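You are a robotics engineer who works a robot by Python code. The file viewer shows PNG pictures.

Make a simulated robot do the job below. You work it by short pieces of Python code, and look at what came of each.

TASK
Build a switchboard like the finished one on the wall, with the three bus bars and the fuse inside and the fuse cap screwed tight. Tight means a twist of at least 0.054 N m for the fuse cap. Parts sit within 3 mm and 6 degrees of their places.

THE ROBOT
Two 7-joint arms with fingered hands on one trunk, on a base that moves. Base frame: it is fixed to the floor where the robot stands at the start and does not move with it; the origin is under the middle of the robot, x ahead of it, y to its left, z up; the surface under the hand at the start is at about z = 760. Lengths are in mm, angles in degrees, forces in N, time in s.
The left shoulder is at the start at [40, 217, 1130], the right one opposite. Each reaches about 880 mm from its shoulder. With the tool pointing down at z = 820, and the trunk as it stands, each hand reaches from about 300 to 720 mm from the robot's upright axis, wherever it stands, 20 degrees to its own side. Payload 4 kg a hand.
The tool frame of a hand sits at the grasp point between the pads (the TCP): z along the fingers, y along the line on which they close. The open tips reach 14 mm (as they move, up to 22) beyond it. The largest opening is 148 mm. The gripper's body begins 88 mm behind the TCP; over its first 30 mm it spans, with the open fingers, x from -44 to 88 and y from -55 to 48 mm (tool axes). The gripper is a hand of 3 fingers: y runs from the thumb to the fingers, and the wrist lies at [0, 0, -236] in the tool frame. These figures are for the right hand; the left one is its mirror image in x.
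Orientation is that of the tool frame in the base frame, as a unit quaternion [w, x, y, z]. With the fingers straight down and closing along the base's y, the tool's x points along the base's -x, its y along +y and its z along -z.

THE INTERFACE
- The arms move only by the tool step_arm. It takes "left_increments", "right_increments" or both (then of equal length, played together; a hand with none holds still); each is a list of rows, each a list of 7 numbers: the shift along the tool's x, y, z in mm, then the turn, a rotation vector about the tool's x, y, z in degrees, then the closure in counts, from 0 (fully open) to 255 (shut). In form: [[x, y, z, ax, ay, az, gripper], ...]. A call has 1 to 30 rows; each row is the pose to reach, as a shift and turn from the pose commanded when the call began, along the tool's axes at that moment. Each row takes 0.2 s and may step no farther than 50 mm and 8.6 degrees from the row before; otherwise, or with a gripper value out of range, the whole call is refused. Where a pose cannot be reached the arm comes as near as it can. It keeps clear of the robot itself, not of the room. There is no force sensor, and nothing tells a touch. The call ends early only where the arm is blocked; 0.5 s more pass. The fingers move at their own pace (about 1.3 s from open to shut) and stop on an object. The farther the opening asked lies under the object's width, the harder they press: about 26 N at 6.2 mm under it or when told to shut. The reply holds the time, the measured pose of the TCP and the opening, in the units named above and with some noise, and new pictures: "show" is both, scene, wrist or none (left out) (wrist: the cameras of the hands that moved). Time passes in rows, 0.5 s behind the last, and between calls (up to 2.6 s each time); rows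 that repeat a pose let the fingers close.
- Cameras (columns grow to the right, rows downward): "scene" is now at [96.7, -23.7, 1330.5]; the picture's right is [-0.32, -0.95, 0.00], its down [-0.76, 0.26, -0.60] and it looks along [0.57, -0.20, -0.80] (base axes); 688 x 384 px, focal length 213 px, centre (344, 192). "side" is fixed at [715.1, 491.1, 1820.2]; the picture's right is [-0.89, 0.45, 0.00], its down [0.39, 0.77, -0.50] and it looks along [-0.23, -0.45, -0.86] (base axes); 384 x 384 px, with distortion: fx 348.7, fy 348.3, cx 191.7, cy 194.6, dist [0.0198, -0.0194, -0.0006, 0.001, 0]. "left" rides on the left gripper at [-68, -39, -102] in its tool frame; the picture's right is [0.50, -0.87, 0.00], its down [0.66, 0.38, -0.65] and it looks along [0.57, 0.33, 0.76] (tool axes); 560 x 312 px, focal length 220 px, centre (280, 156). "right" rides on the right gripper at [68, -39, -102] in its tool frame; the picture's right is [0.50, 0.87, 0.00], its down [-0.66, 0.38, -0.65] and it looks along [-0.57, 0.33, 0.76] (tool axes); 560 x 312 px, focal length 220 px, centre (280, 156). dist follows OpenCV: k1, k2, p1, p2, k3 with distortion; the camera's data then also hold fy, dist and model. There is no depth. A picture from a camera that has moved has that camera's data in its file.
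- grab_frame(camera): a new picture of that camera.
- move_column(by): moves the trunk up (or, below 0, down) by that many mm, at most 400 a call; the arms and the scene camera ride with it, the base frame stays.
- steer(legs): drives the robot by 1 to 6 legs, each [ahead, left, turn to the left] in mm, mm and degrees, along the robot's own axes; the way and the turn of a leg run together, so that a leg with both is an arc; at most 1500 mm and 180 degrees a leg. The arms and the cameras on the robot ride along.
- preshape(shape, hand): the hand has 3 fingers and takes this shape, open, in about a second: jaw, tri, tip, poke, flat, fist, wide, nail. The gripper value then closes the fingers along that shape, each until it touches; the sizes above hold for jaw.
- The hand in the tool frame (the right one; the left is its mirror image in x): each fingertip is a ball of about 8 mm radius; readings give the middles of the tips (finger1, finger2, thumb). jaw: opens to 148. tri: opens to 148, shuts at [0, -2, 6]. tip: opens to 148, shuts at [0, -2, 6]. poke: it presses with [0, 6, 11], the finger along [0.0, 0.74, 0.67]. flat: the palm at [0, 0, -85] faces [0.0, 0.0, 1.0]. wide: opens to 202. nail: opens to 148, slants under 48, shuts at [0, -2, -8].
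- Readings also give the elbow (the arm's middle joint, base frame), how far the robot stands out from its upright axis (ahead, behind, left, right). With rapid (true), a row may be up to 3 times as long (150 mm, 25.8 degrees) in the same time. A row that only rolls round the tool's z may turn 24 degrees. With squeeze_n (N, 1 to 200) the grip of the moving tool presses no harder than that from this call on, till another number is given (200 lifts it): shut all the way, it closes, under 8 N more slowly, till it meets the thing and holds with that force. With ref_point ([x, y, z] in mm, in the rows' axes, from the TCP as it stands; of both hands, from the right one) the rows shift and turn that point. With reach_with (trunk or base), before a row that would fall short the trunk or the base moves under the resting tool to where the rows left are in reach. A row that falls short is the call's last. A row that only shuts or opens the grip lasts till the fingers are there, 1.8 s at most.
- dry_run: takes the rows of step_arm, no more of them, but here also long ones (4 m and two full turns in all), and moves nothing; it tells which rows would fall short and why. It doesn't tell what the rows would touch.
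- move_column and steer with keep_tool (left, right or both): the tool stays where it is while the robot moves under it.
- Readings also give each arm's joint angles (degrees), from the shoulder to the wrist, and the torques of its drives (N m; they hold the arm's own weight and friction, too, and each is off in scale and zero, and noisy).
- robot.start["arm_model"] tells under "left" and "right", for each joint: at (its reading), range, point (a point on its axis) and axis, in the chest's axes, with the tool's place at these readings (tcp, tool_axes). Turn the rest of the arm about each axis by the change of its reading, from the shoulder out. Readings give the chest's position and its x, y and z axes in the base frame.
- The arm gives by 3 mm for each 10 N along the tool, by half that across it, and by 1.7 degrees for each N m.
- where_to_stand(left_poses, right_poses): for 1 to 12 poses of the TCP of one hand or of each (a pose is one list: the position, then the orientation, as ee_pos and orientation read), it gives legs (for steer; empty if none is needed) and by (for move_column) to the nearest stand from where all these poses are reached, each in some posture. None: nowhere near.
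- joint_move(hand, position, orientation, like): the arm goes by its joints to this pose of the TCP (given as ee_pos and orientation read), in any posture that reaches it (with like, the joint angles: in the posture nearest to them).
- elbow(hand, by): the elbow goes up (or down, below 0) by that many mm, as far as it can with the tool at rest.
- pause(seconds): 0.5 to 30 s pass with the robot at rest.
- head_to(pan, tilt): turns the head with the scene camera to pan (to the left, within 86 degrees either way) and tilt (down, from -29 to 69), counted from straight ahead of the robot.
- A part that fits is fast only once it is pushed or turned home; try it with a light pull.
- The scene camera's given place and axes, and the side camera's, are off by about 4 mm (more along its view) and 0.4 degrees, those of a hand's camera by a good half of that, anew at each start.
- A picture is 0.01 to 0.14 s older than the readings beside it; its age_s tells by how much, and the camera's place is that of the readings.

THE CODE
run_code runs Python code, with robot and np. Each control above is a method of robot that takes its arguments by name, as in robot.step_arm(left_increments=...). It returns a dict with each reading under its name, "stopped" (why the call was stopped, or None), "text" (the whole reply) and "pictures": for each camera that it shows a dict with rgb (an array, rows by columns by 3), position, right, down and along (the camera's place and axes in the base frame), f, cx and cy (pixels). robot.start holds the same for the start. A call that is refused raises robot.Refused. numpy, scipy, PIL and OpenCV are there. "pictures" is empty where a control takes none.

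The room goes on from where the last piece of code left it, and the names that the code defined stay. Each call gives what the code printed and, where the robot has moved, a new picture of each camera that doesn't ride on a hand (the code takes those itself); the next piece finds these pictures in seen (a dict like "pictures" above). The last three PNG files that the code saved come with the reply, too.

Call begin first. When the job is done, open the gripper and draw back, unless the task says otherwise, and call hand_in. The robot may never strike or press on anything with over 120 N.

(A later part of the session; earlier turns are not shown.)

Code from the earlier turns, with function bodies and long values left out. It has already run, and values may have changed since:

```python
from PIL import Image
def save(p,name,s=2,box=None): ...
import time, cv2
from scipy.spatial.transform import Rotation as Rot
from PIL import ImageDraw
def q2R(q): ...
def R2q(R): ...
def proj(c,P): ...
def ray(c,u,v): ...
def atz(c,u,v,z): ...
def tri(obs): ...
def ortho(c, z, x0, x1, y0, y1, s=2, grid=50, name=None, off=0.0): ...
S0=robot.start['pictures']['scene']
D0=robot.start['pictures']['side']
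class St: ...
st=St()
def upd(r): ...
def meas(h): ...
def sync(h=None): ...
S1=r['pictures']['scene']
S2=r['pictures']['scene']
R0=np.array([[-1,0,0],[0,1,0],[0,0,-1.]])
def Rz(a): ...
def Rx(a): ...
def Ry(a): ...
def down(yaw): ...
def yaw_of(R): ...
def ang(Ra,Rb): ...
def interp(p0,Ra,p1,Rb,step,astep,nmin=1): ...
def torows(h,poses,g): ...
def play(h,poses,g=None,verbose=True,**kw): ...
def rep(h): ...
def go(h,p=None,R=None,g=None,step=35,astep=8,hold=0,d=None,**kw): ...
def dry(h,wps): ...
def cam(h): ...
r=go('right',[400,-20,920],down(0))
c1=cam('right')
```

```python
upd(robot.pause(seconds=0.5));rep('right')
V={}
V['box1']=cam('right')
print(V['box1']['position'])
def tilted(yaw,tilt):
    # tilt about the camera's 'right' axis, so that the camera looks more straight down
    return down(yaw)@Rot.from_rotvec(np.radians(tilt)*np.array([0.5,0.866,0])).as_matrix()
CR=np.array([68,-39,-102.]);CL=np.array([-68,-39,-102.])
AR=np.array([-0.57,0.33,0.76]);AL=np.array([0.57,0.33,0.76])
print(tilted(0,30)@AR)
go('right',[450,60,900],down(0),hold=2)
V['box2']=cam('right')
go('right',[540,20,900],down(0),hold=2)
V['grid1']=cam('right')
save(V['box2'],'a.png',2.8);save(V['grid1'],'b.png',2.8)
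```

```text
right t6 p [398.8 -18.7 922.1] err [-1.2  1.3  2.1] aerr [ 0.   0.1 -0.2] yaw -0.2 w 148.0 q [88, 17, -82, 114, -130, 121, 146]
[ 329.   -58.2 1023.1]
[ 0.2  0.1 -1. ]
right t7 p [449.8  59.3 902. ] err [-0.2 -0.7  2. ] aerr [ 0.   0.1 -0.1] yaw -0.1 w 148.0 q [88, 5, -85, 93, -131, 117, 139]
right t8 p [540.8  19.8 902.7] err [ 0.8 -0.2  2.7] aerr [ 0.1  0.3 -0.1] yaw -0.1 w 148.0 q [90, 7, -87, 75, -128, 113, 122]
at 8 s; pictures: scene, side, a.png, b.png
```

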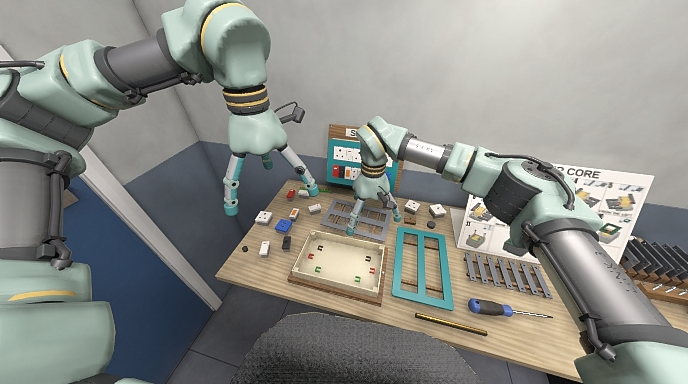

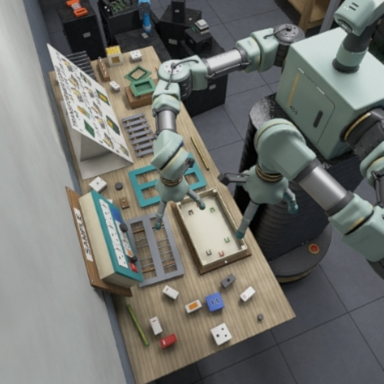

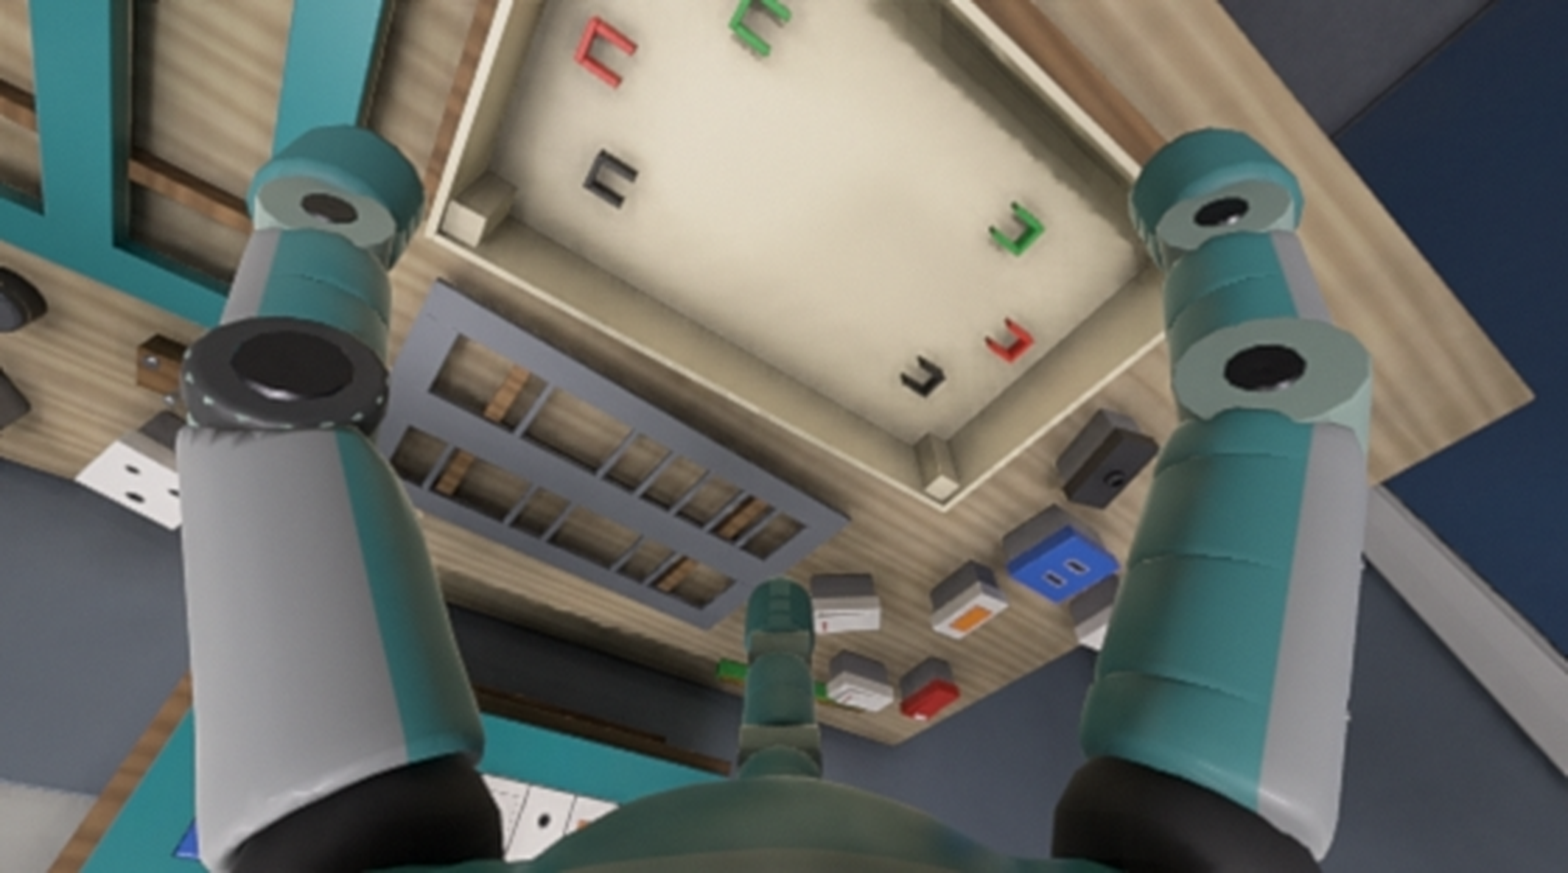

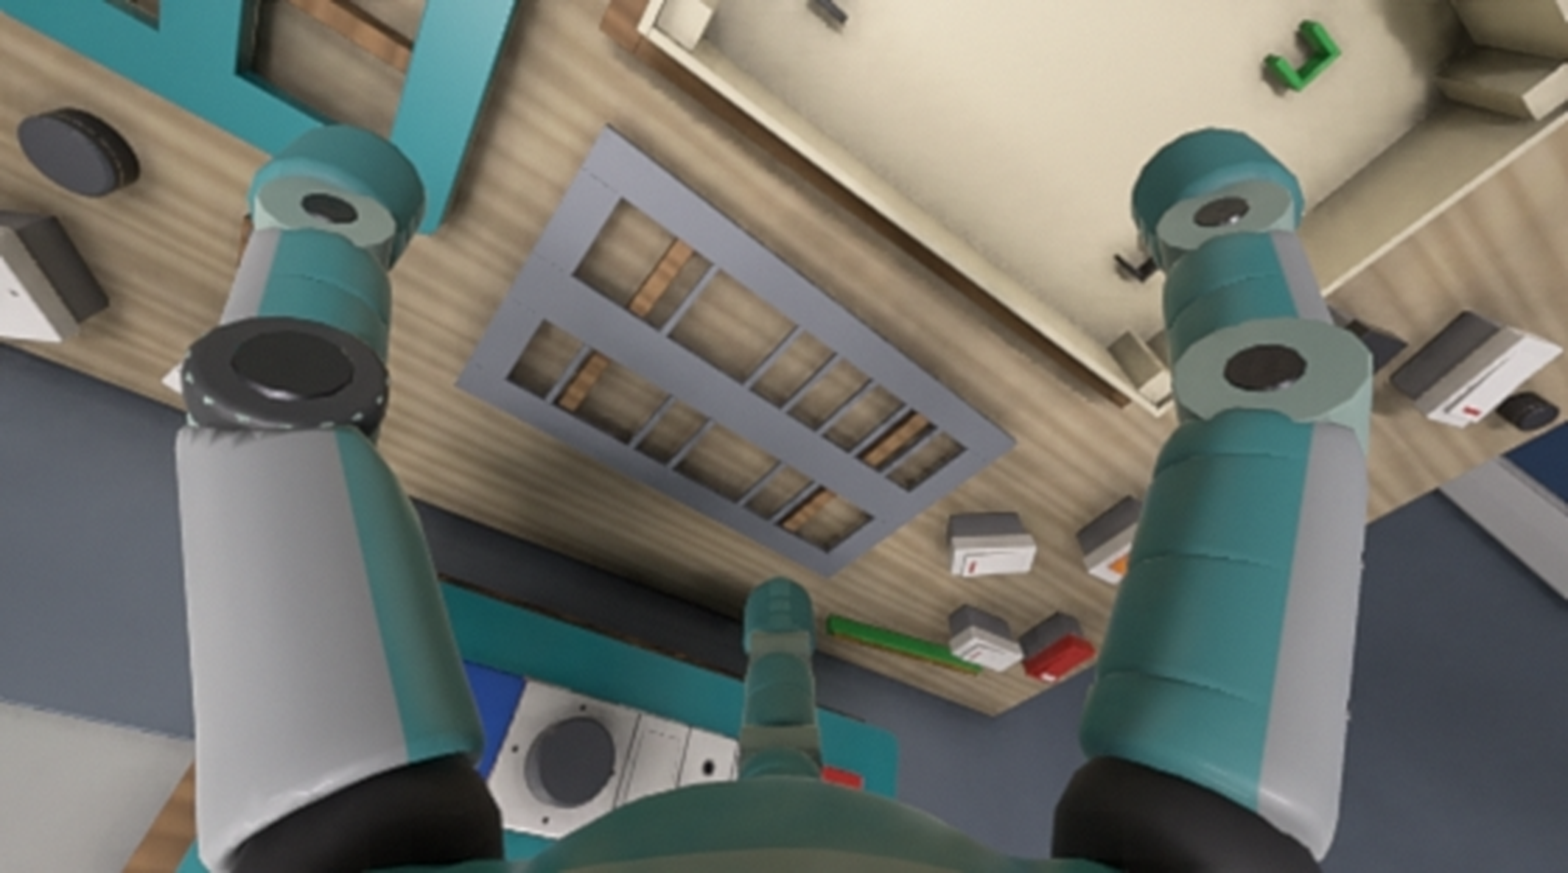

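```python
def camR(h,along,upv):
    # tool orientation for which the camera looks along 'along' with picture-up (towards the tips) near upv
    if h=='right': a=np.array([-0.57,0.33,0.76]);r_=np.array([0.5,0.87,0.]);
    else: a=np.array([0.57,0.33,0.76]);r_=np.array([0.5,-0.87,0.])
    a=a/np.linalg.norm(a);r_=r_-a*(r_@a);r_/=np.linalg.norm(r_);d_=np.cross(a,r_)
    A=np.array(along,float);A/=np.linalg.norm(A);D=-np.array(upv,float);D=D-A*(D@A);D/=np.linalg.norm(D);Rr=np.cross(D,A)
    return np.stack([Rr,D,A],1)@np.stack([r_,d_,a],1).T
def campose(h,cp,along,upv):
    R=camR(h,along,upv);return np.array(cp,float)-R@(CR if h=='right' else CL),R
print(tri([(S2,260+412/6,80+355/6),(D0,20+385/4,20+1005/4)]))
print(tri([(S2,260+845/6,80+408/6),(D0,20+288/4,20+682/4)]))
print(tri([(S2,260+400/6,80+608/6),(D0,20+490/4,20+1042/4)]))
p,R=campose('right',[490,30,1000],[1,0,-0.25],[0,0,-1])
print(p,R)
print(dry('right',[([500,0,960],down(-30)),(p,R)]))
```

```text
(array([ 758.8,  182.9, 1019.6]), [[0.1, -0.1], [0.2, 0.1]])
(array([ 739.3,  -55.7, 1019. ]), [[-0.0, 0.0], [0.0, 0.0]])
(array([711.2, 185.2, 876.3]), [[0.3, -0.1], [0.4, 0.3]])
[612.8  29.7 961.5] [[-0.7  0.4  0.6]
 [ 0.5  0.9 -0. ]
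 [-0.5  0.3 -0.8]]
every row is in reach
right fingertips at the last pose, as now bent (base frame): [[582.0, 101.0, 935.0], [682.0, 30.0, 1006.0], [582.0, -41.0, 935.0]]
at 8 s; pictures: scene, side
```

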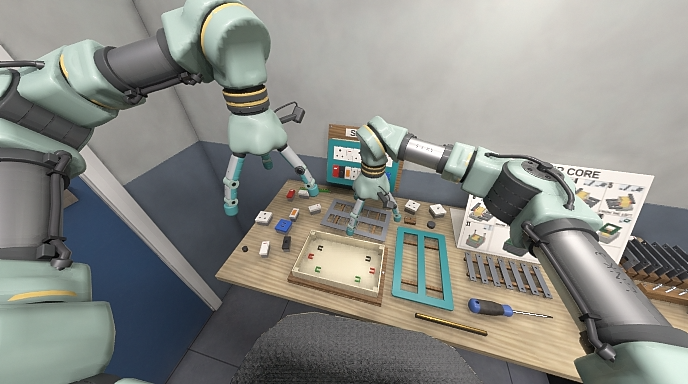

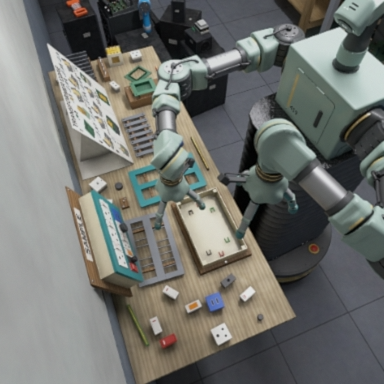

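```python
go('right',[500,0,970],down(-20))
p,R=campose('right',[525,60,1010],[1,0,-0.05],[0,0,-1]);print(p)
print(dry('right',[(p,R)]))
go('right',p,R,hold=3)
V['samp']=cam('right')
save(V['samp']['rgb'][::-1,::-1],'a.png',5,(130,100,430,312))
```

```text
right t9 p [498.   -0.  972.2] err [-2.  -0.   2.2] aerr [-0.  -0.1  0.1] yaw -19.9 w 148.0 q [95, 12, -82, 88, -128, 123, 145]
[652.9  59.7 996. ]
every row is in reach
right fingertips at the last pose, as now bent (base frame): [[628.0, 131.0, 964.0], [713.0, 60.0, 1053.0], [628.0, -11.0, 964.0]]
right t11 p [653.2  59.4 997.3] err [ 0.3 -0.3  1.3] aerr [-0.1  0.3  0.2] yaw -21.6 w 148.0 q [93, 4, -88, 85, -165, 103, 170]
at 11 s; pictures: scene, side, a.png
```

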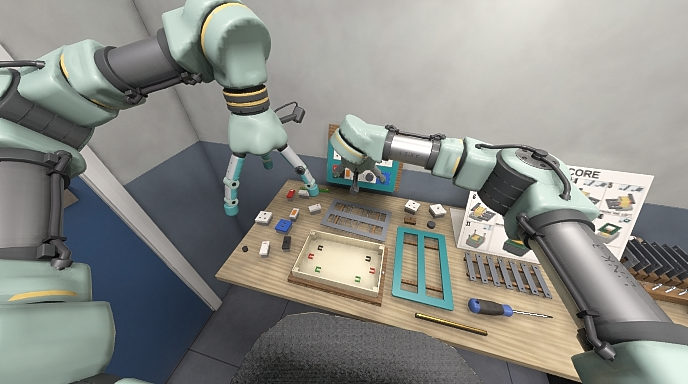

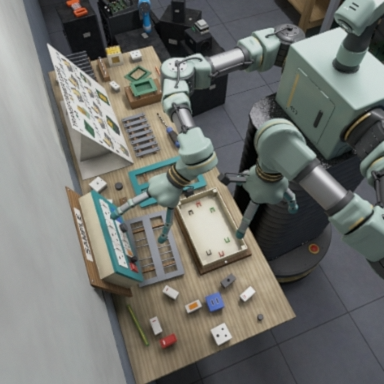

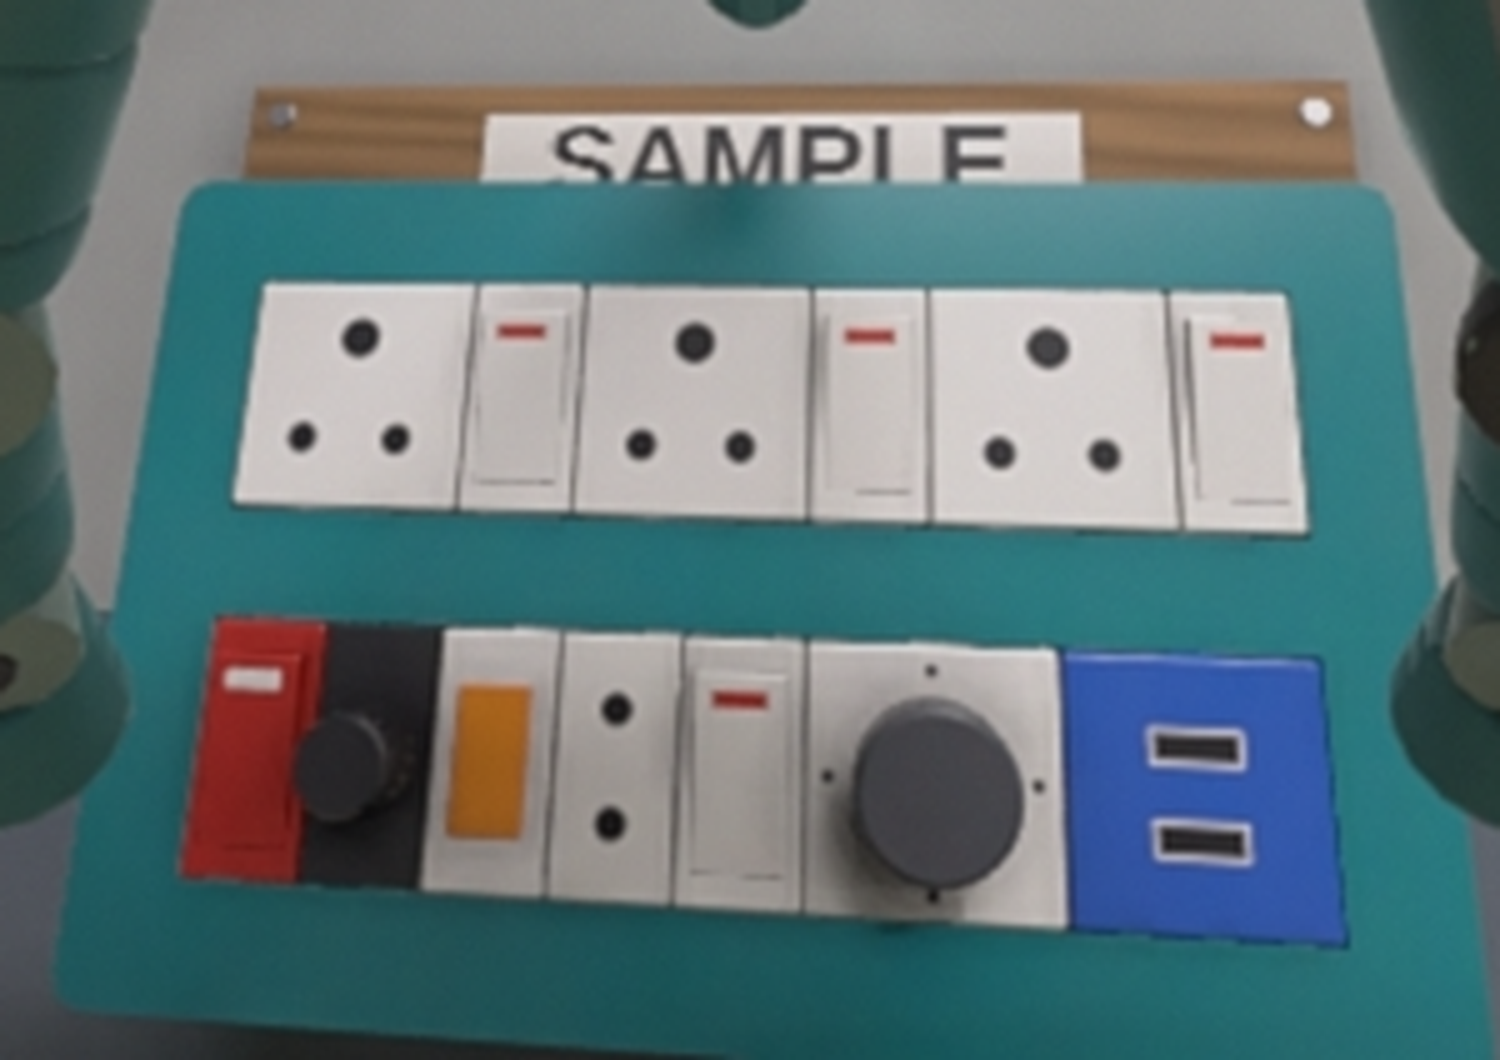

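```python
go('right',[520,-40,970],down(-20))
go('right',[590,-160,880],down(-30),hold=3)
V['r1']=cam('right')
save(V['r1'],'a.png',2.8)
go('right',[640,-160,850],down(-30),hold=3)
V['r2']=cam('right')
save(V['r2'],'b.png',2.8)
```

```text
right t13 p [518.8 -38.4 972.2] err [-1.2  1.6  2.2] aerr [-0.  -0.1  0.3] yaw -19.7 w 148.0 q [95, 16, -84, 87, -127, 120, 140]
right t14 p [ 589.  -159.5  881.7] err [-1.   0.5  1.7] aerr [-0.   0.4 -0. ] yaw -30.0 w 148.0 q [86, 26, -86, 75, -130, 111, 133]
right t16 p [ 639.5 -160.8  852.3] err [-0.5 -0.8  2.3] aerr [-0.   0.4 -0. ] yaw -30.0 w 148.0 q [84, 18, -87, 55, -128, 106, 123]
at 16 s; pictures: scene, side, a.png, b.png
```

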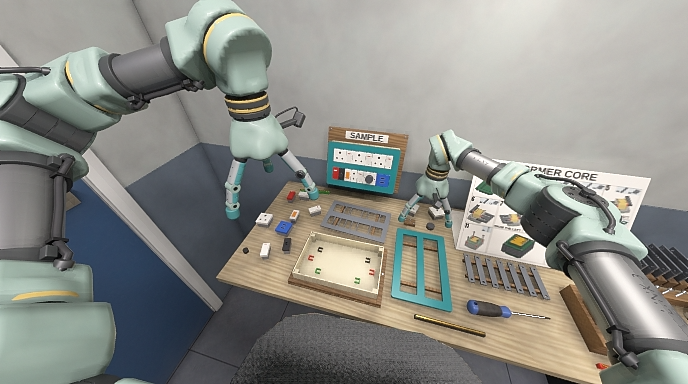

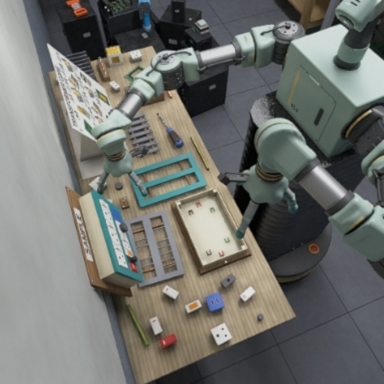

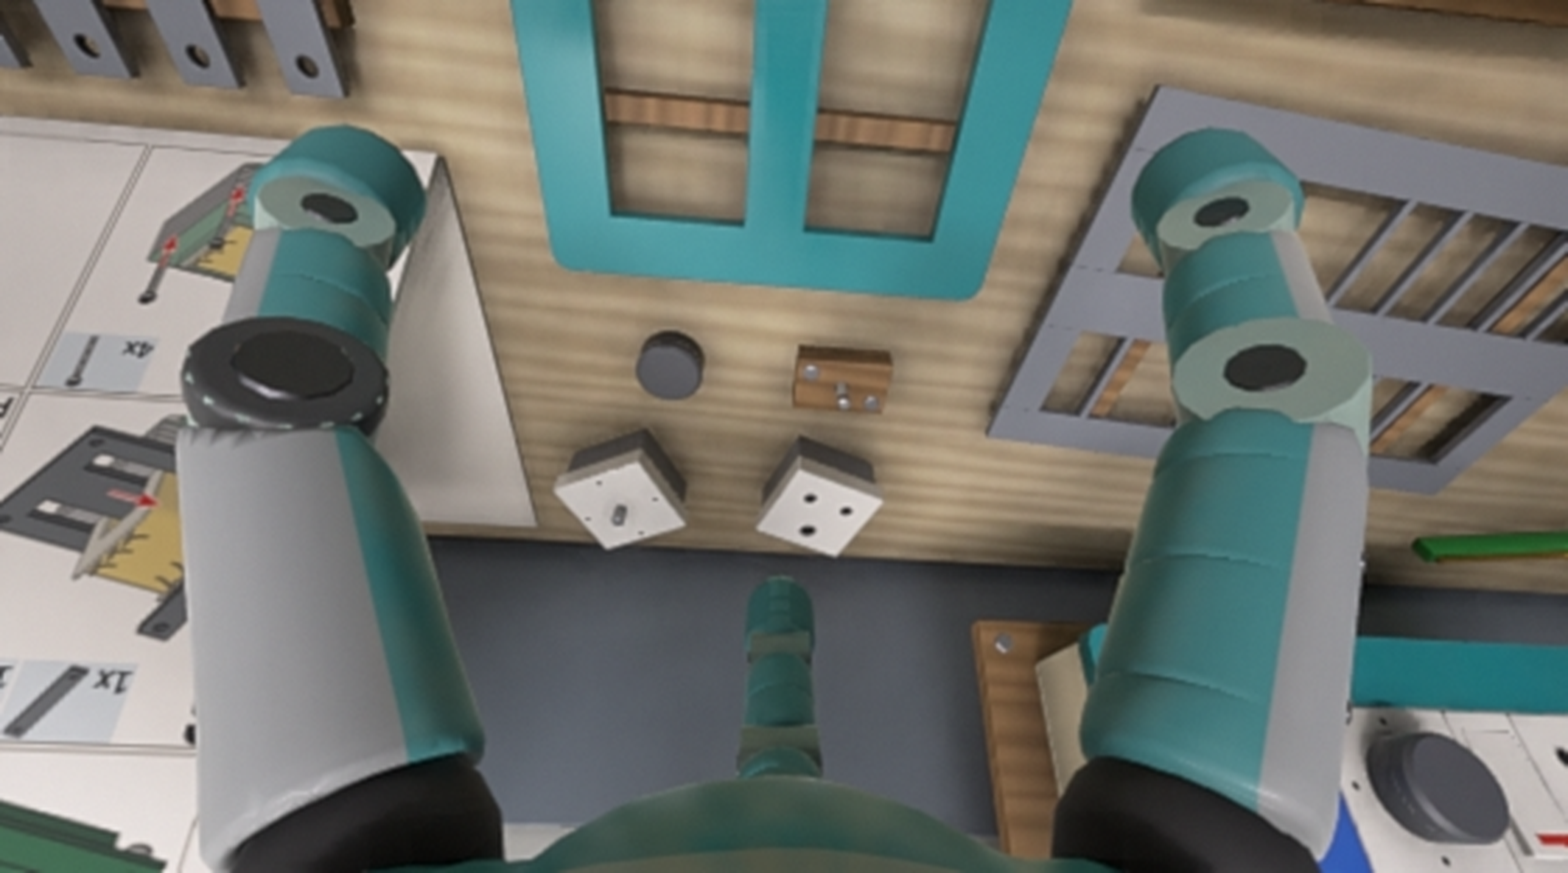

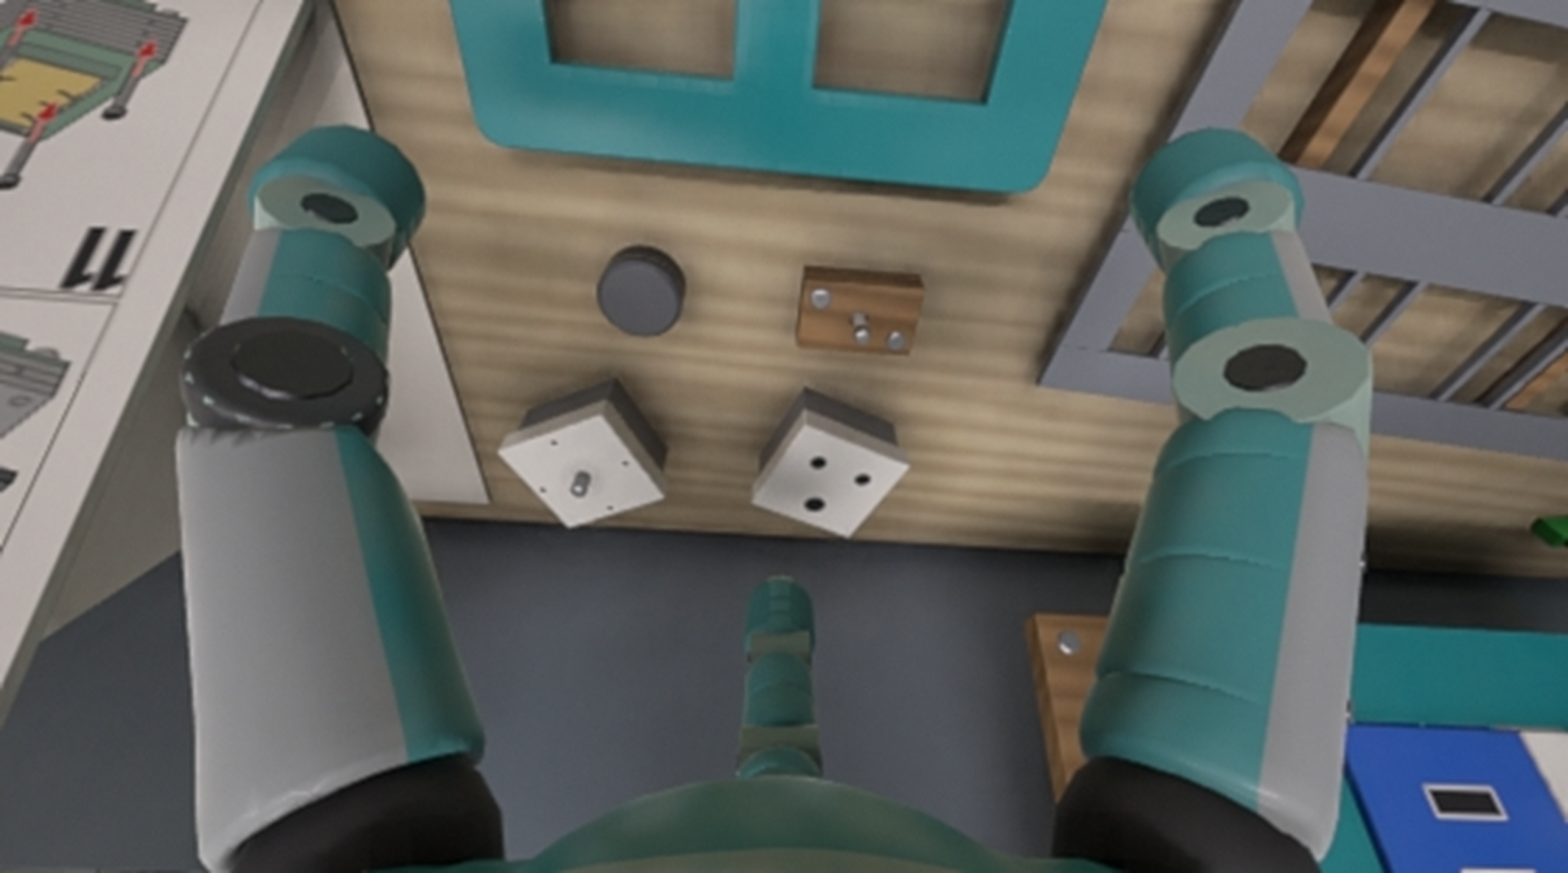

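```python
go('right',[560,-140,900],down(-30))
go('right',[400,-150,1000],down(0),hold=2)
print(st.last['chest position'],st.last['stands out'])
a=ortho(S1,0,-800,1000,-2000,200,0.5,grid=200)
b=ortho(D0,0,-800,1000,-2000,400,0.5,grid=200)
a.save('a.png');b.save('b.png')
```

```text
right t18 p [ 558.6 -139.9  902.6] err [-1.4  0.1  2.6] aerr [0.  0.  0.1] yaw -29.9 w 148.0 q [88, 27, -86, 85, -130, 114, 140]
right t19 p [ 400.  -149.9 1001.2] err [0.  0.1 1.2] aerr [-0.2  0.1  0.2] yaw 0.2 w 148.0 q [99, 38, -81, 122, -119, 123, 132]
[6.3, 0.1, 1137.3] [497.0, 276.0, 524.0, 487.0]
at 19 s; pictures: scene, side, a.png, b.png
```

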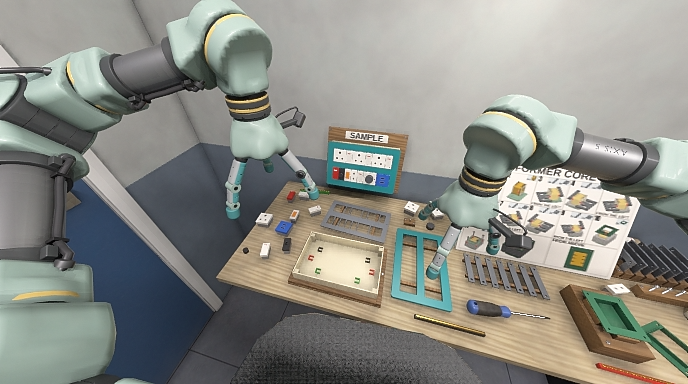

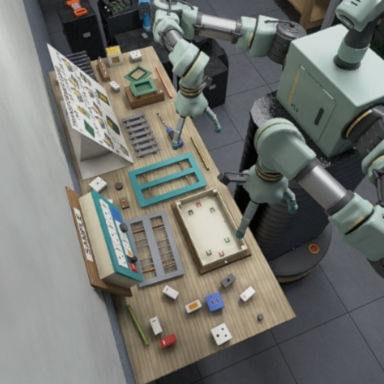

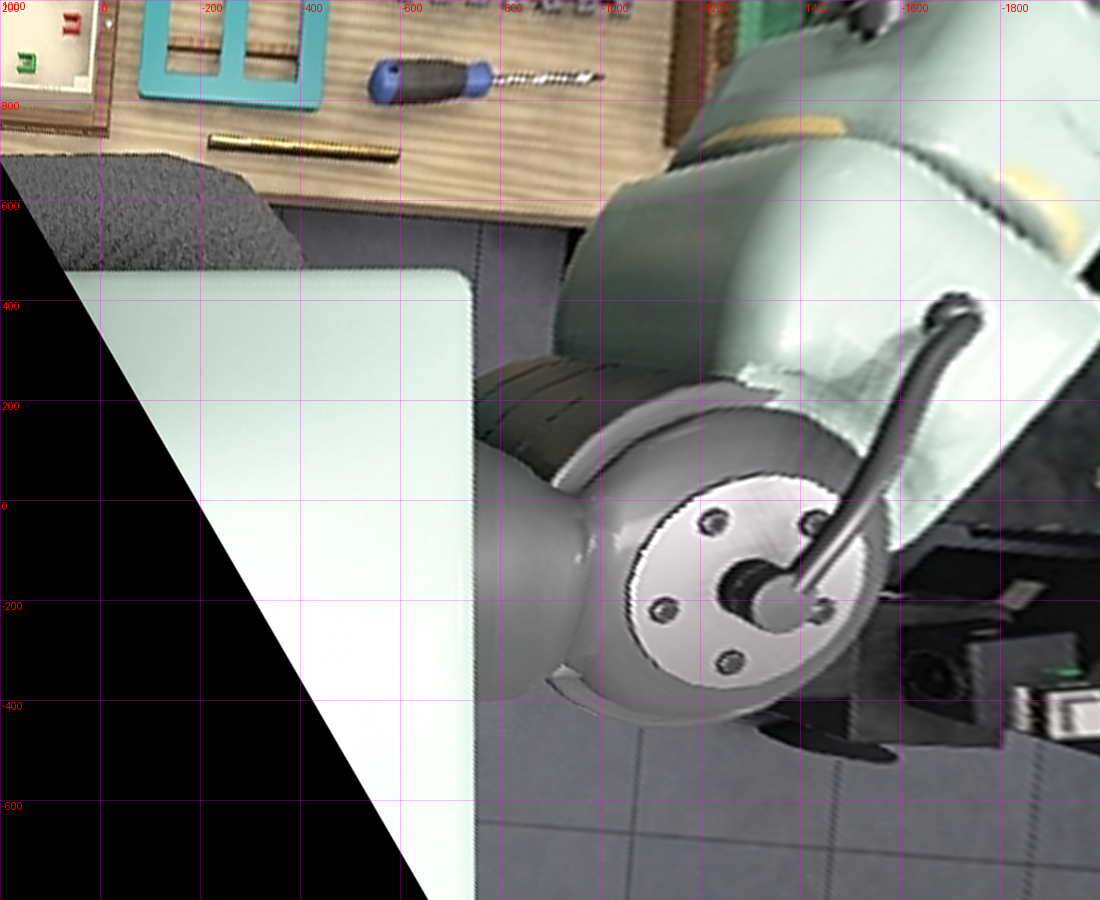

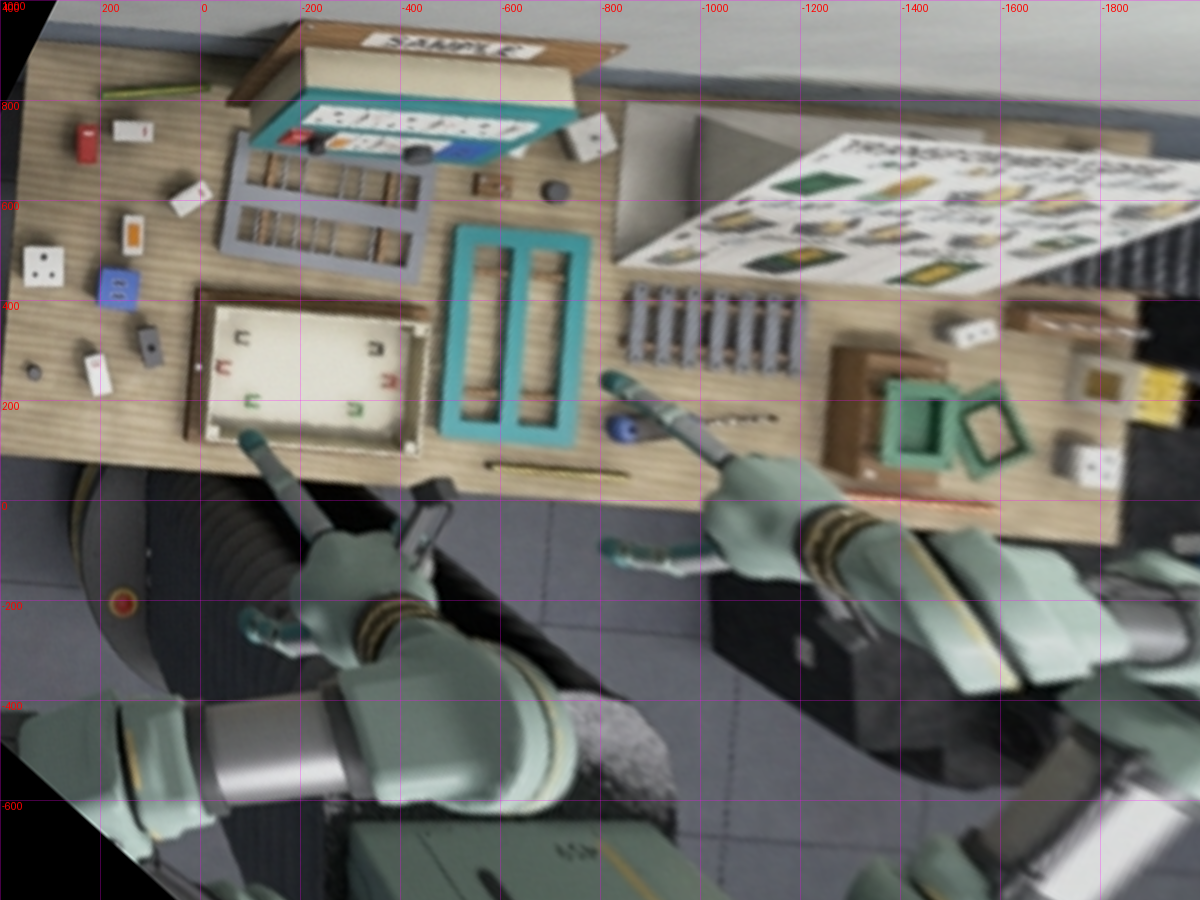

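```python
print(st.last['left_ee_pos'],st.last['right_elbow'])
r=upd(robot.steer(legs=[[-45,-520,0]]))
print(r['text'])
sync()
r=upd(robot.head_to(pan=-25,tilt=50))
S3=r['pictures']['scene'];save(S3,'a.png',2.3)
```

```text
[401.3, 209.9, 1091.3] [345.2, -421.5, 1189.8]
time: 22.8
left_ee_pos: [356.5, -311.7, 1092.0]
left_orientation: [-0.001, -0.001, 1.0, -0.001]
left_grip_width: 147.8
left_shape: jaw
left_fingertips: [[-71.1, 40.7, 6.0], [70.8, 40.7, 6.3], [-1.0, -82.5, 6.0]]
left_joint angles: [113.9, 45.7, -84.0, 114.7, -111.5, 129.7, -63.8]
left_joint torques: [13.44, -3.16, 5.62, -2.41, -0.01, -0.06, -0.01]
left_elbow: [244.5, -62.9, 1252.1]
right_ee_pos: [352.4, -671.8, 1002.5]
right_orientation: [-0.001, -0.001, 1.0, -0.002]
right_grip_width: 148.0
right_shape: jaw
right_fingertips: [[70.6, 40.9, 5.8], [-71.4, 40.4, 5.7], [-0.1, -81.5, 6.0]]
right_joint angles: [99.0, 38.2, -80.8, 121.4, -118.8, 122.8, 132.1]
right_joint torques: [11.89, -0.62, 4.75, 0.12, 0.16, -0.3, -0.07]
right_elbow: [294.6, -940.9, 1189.6]
trunk travel left (down, up): [-309.0, 197.0]
robot x, y, heading: [-49.1, -518.5, -0.3]
stands out: [496.0, 276.0, 523.0, 487.0]
chest position: [-40.6, -520.6, 1137.2]
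chest axes: [[1.0, -0.0012, -0.0041], [0.0012, 1.0, 0.0003], [0.0041, -0.0003, 1.0]]
head pan, tilt: [10.1, 39.9]
at 24 s; pictures: scene, side, a.png
```

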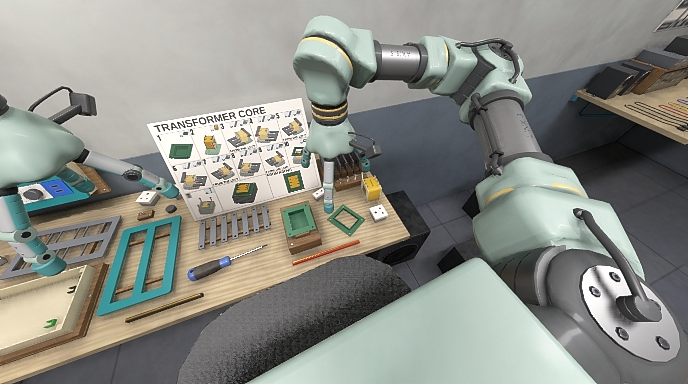

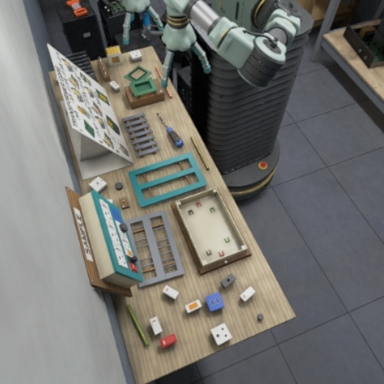

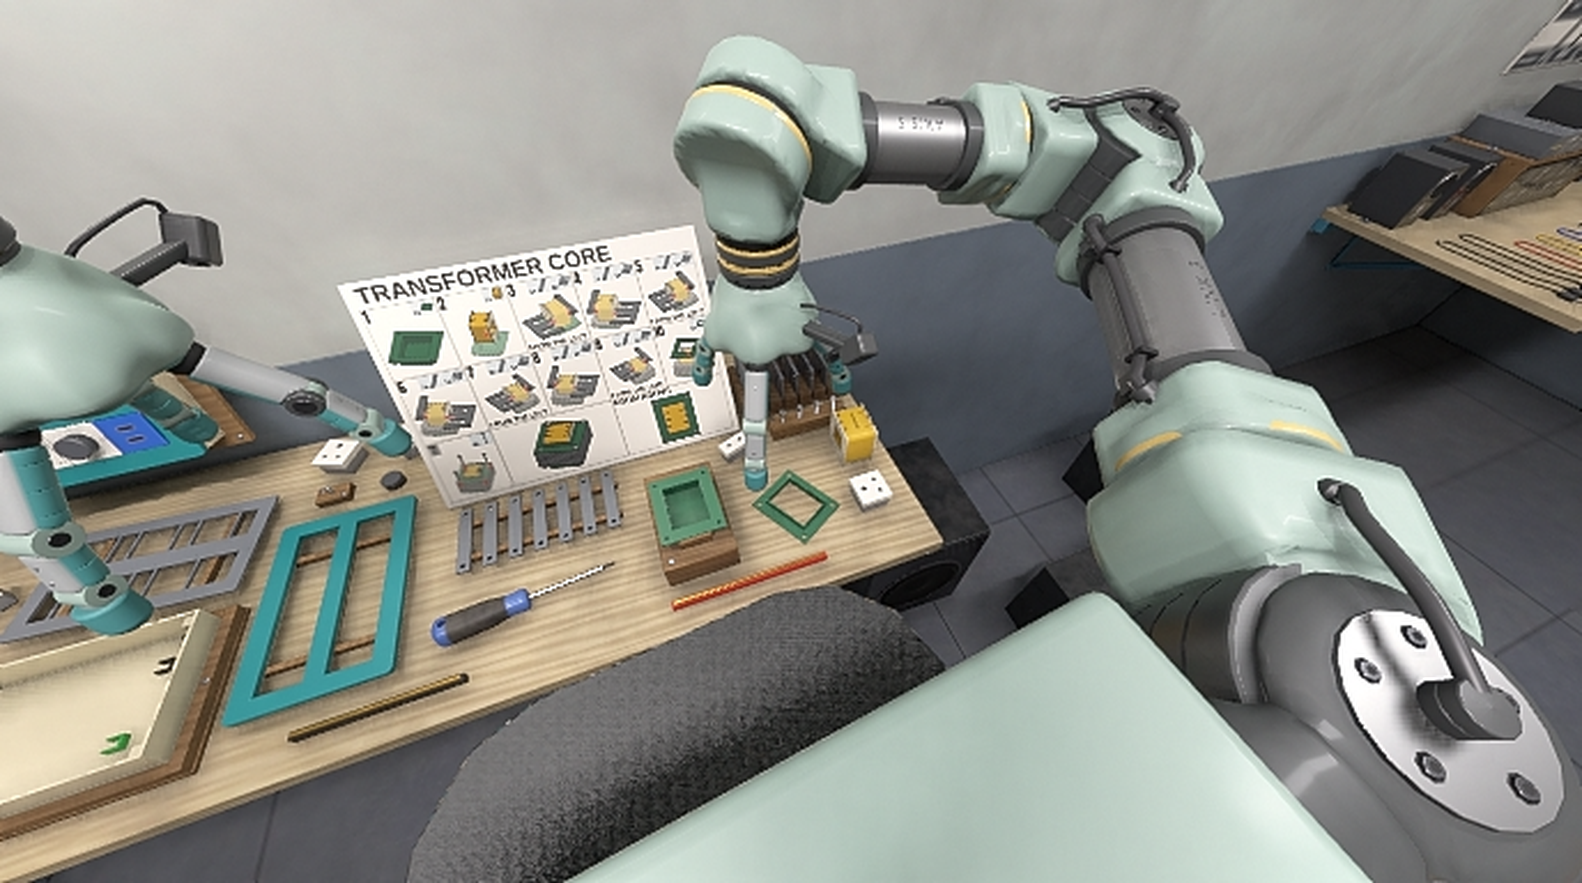

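```python
ortho(S3,760,200,800,-1000,0,1.5,name='a.png')
go('right',[470,-800,1000],down(-30),hold=3)
V['f1']=cam('right');save(V['f1'],'b.png',2.8)
save(seen['side'],'c.png',8,(40,30,190,130))
```

```text
right t26 p [ 471.1 -799.1  999.6] err [ 1.1  0.9 -0.4] aerr [-0.2  0.1  0.2] yaw -29.8 w 148.0 q [101, 47, -88, 94, -125, 123, 125]
at 26 s; pictures: scene, side, a.png, b.png, c.png
```

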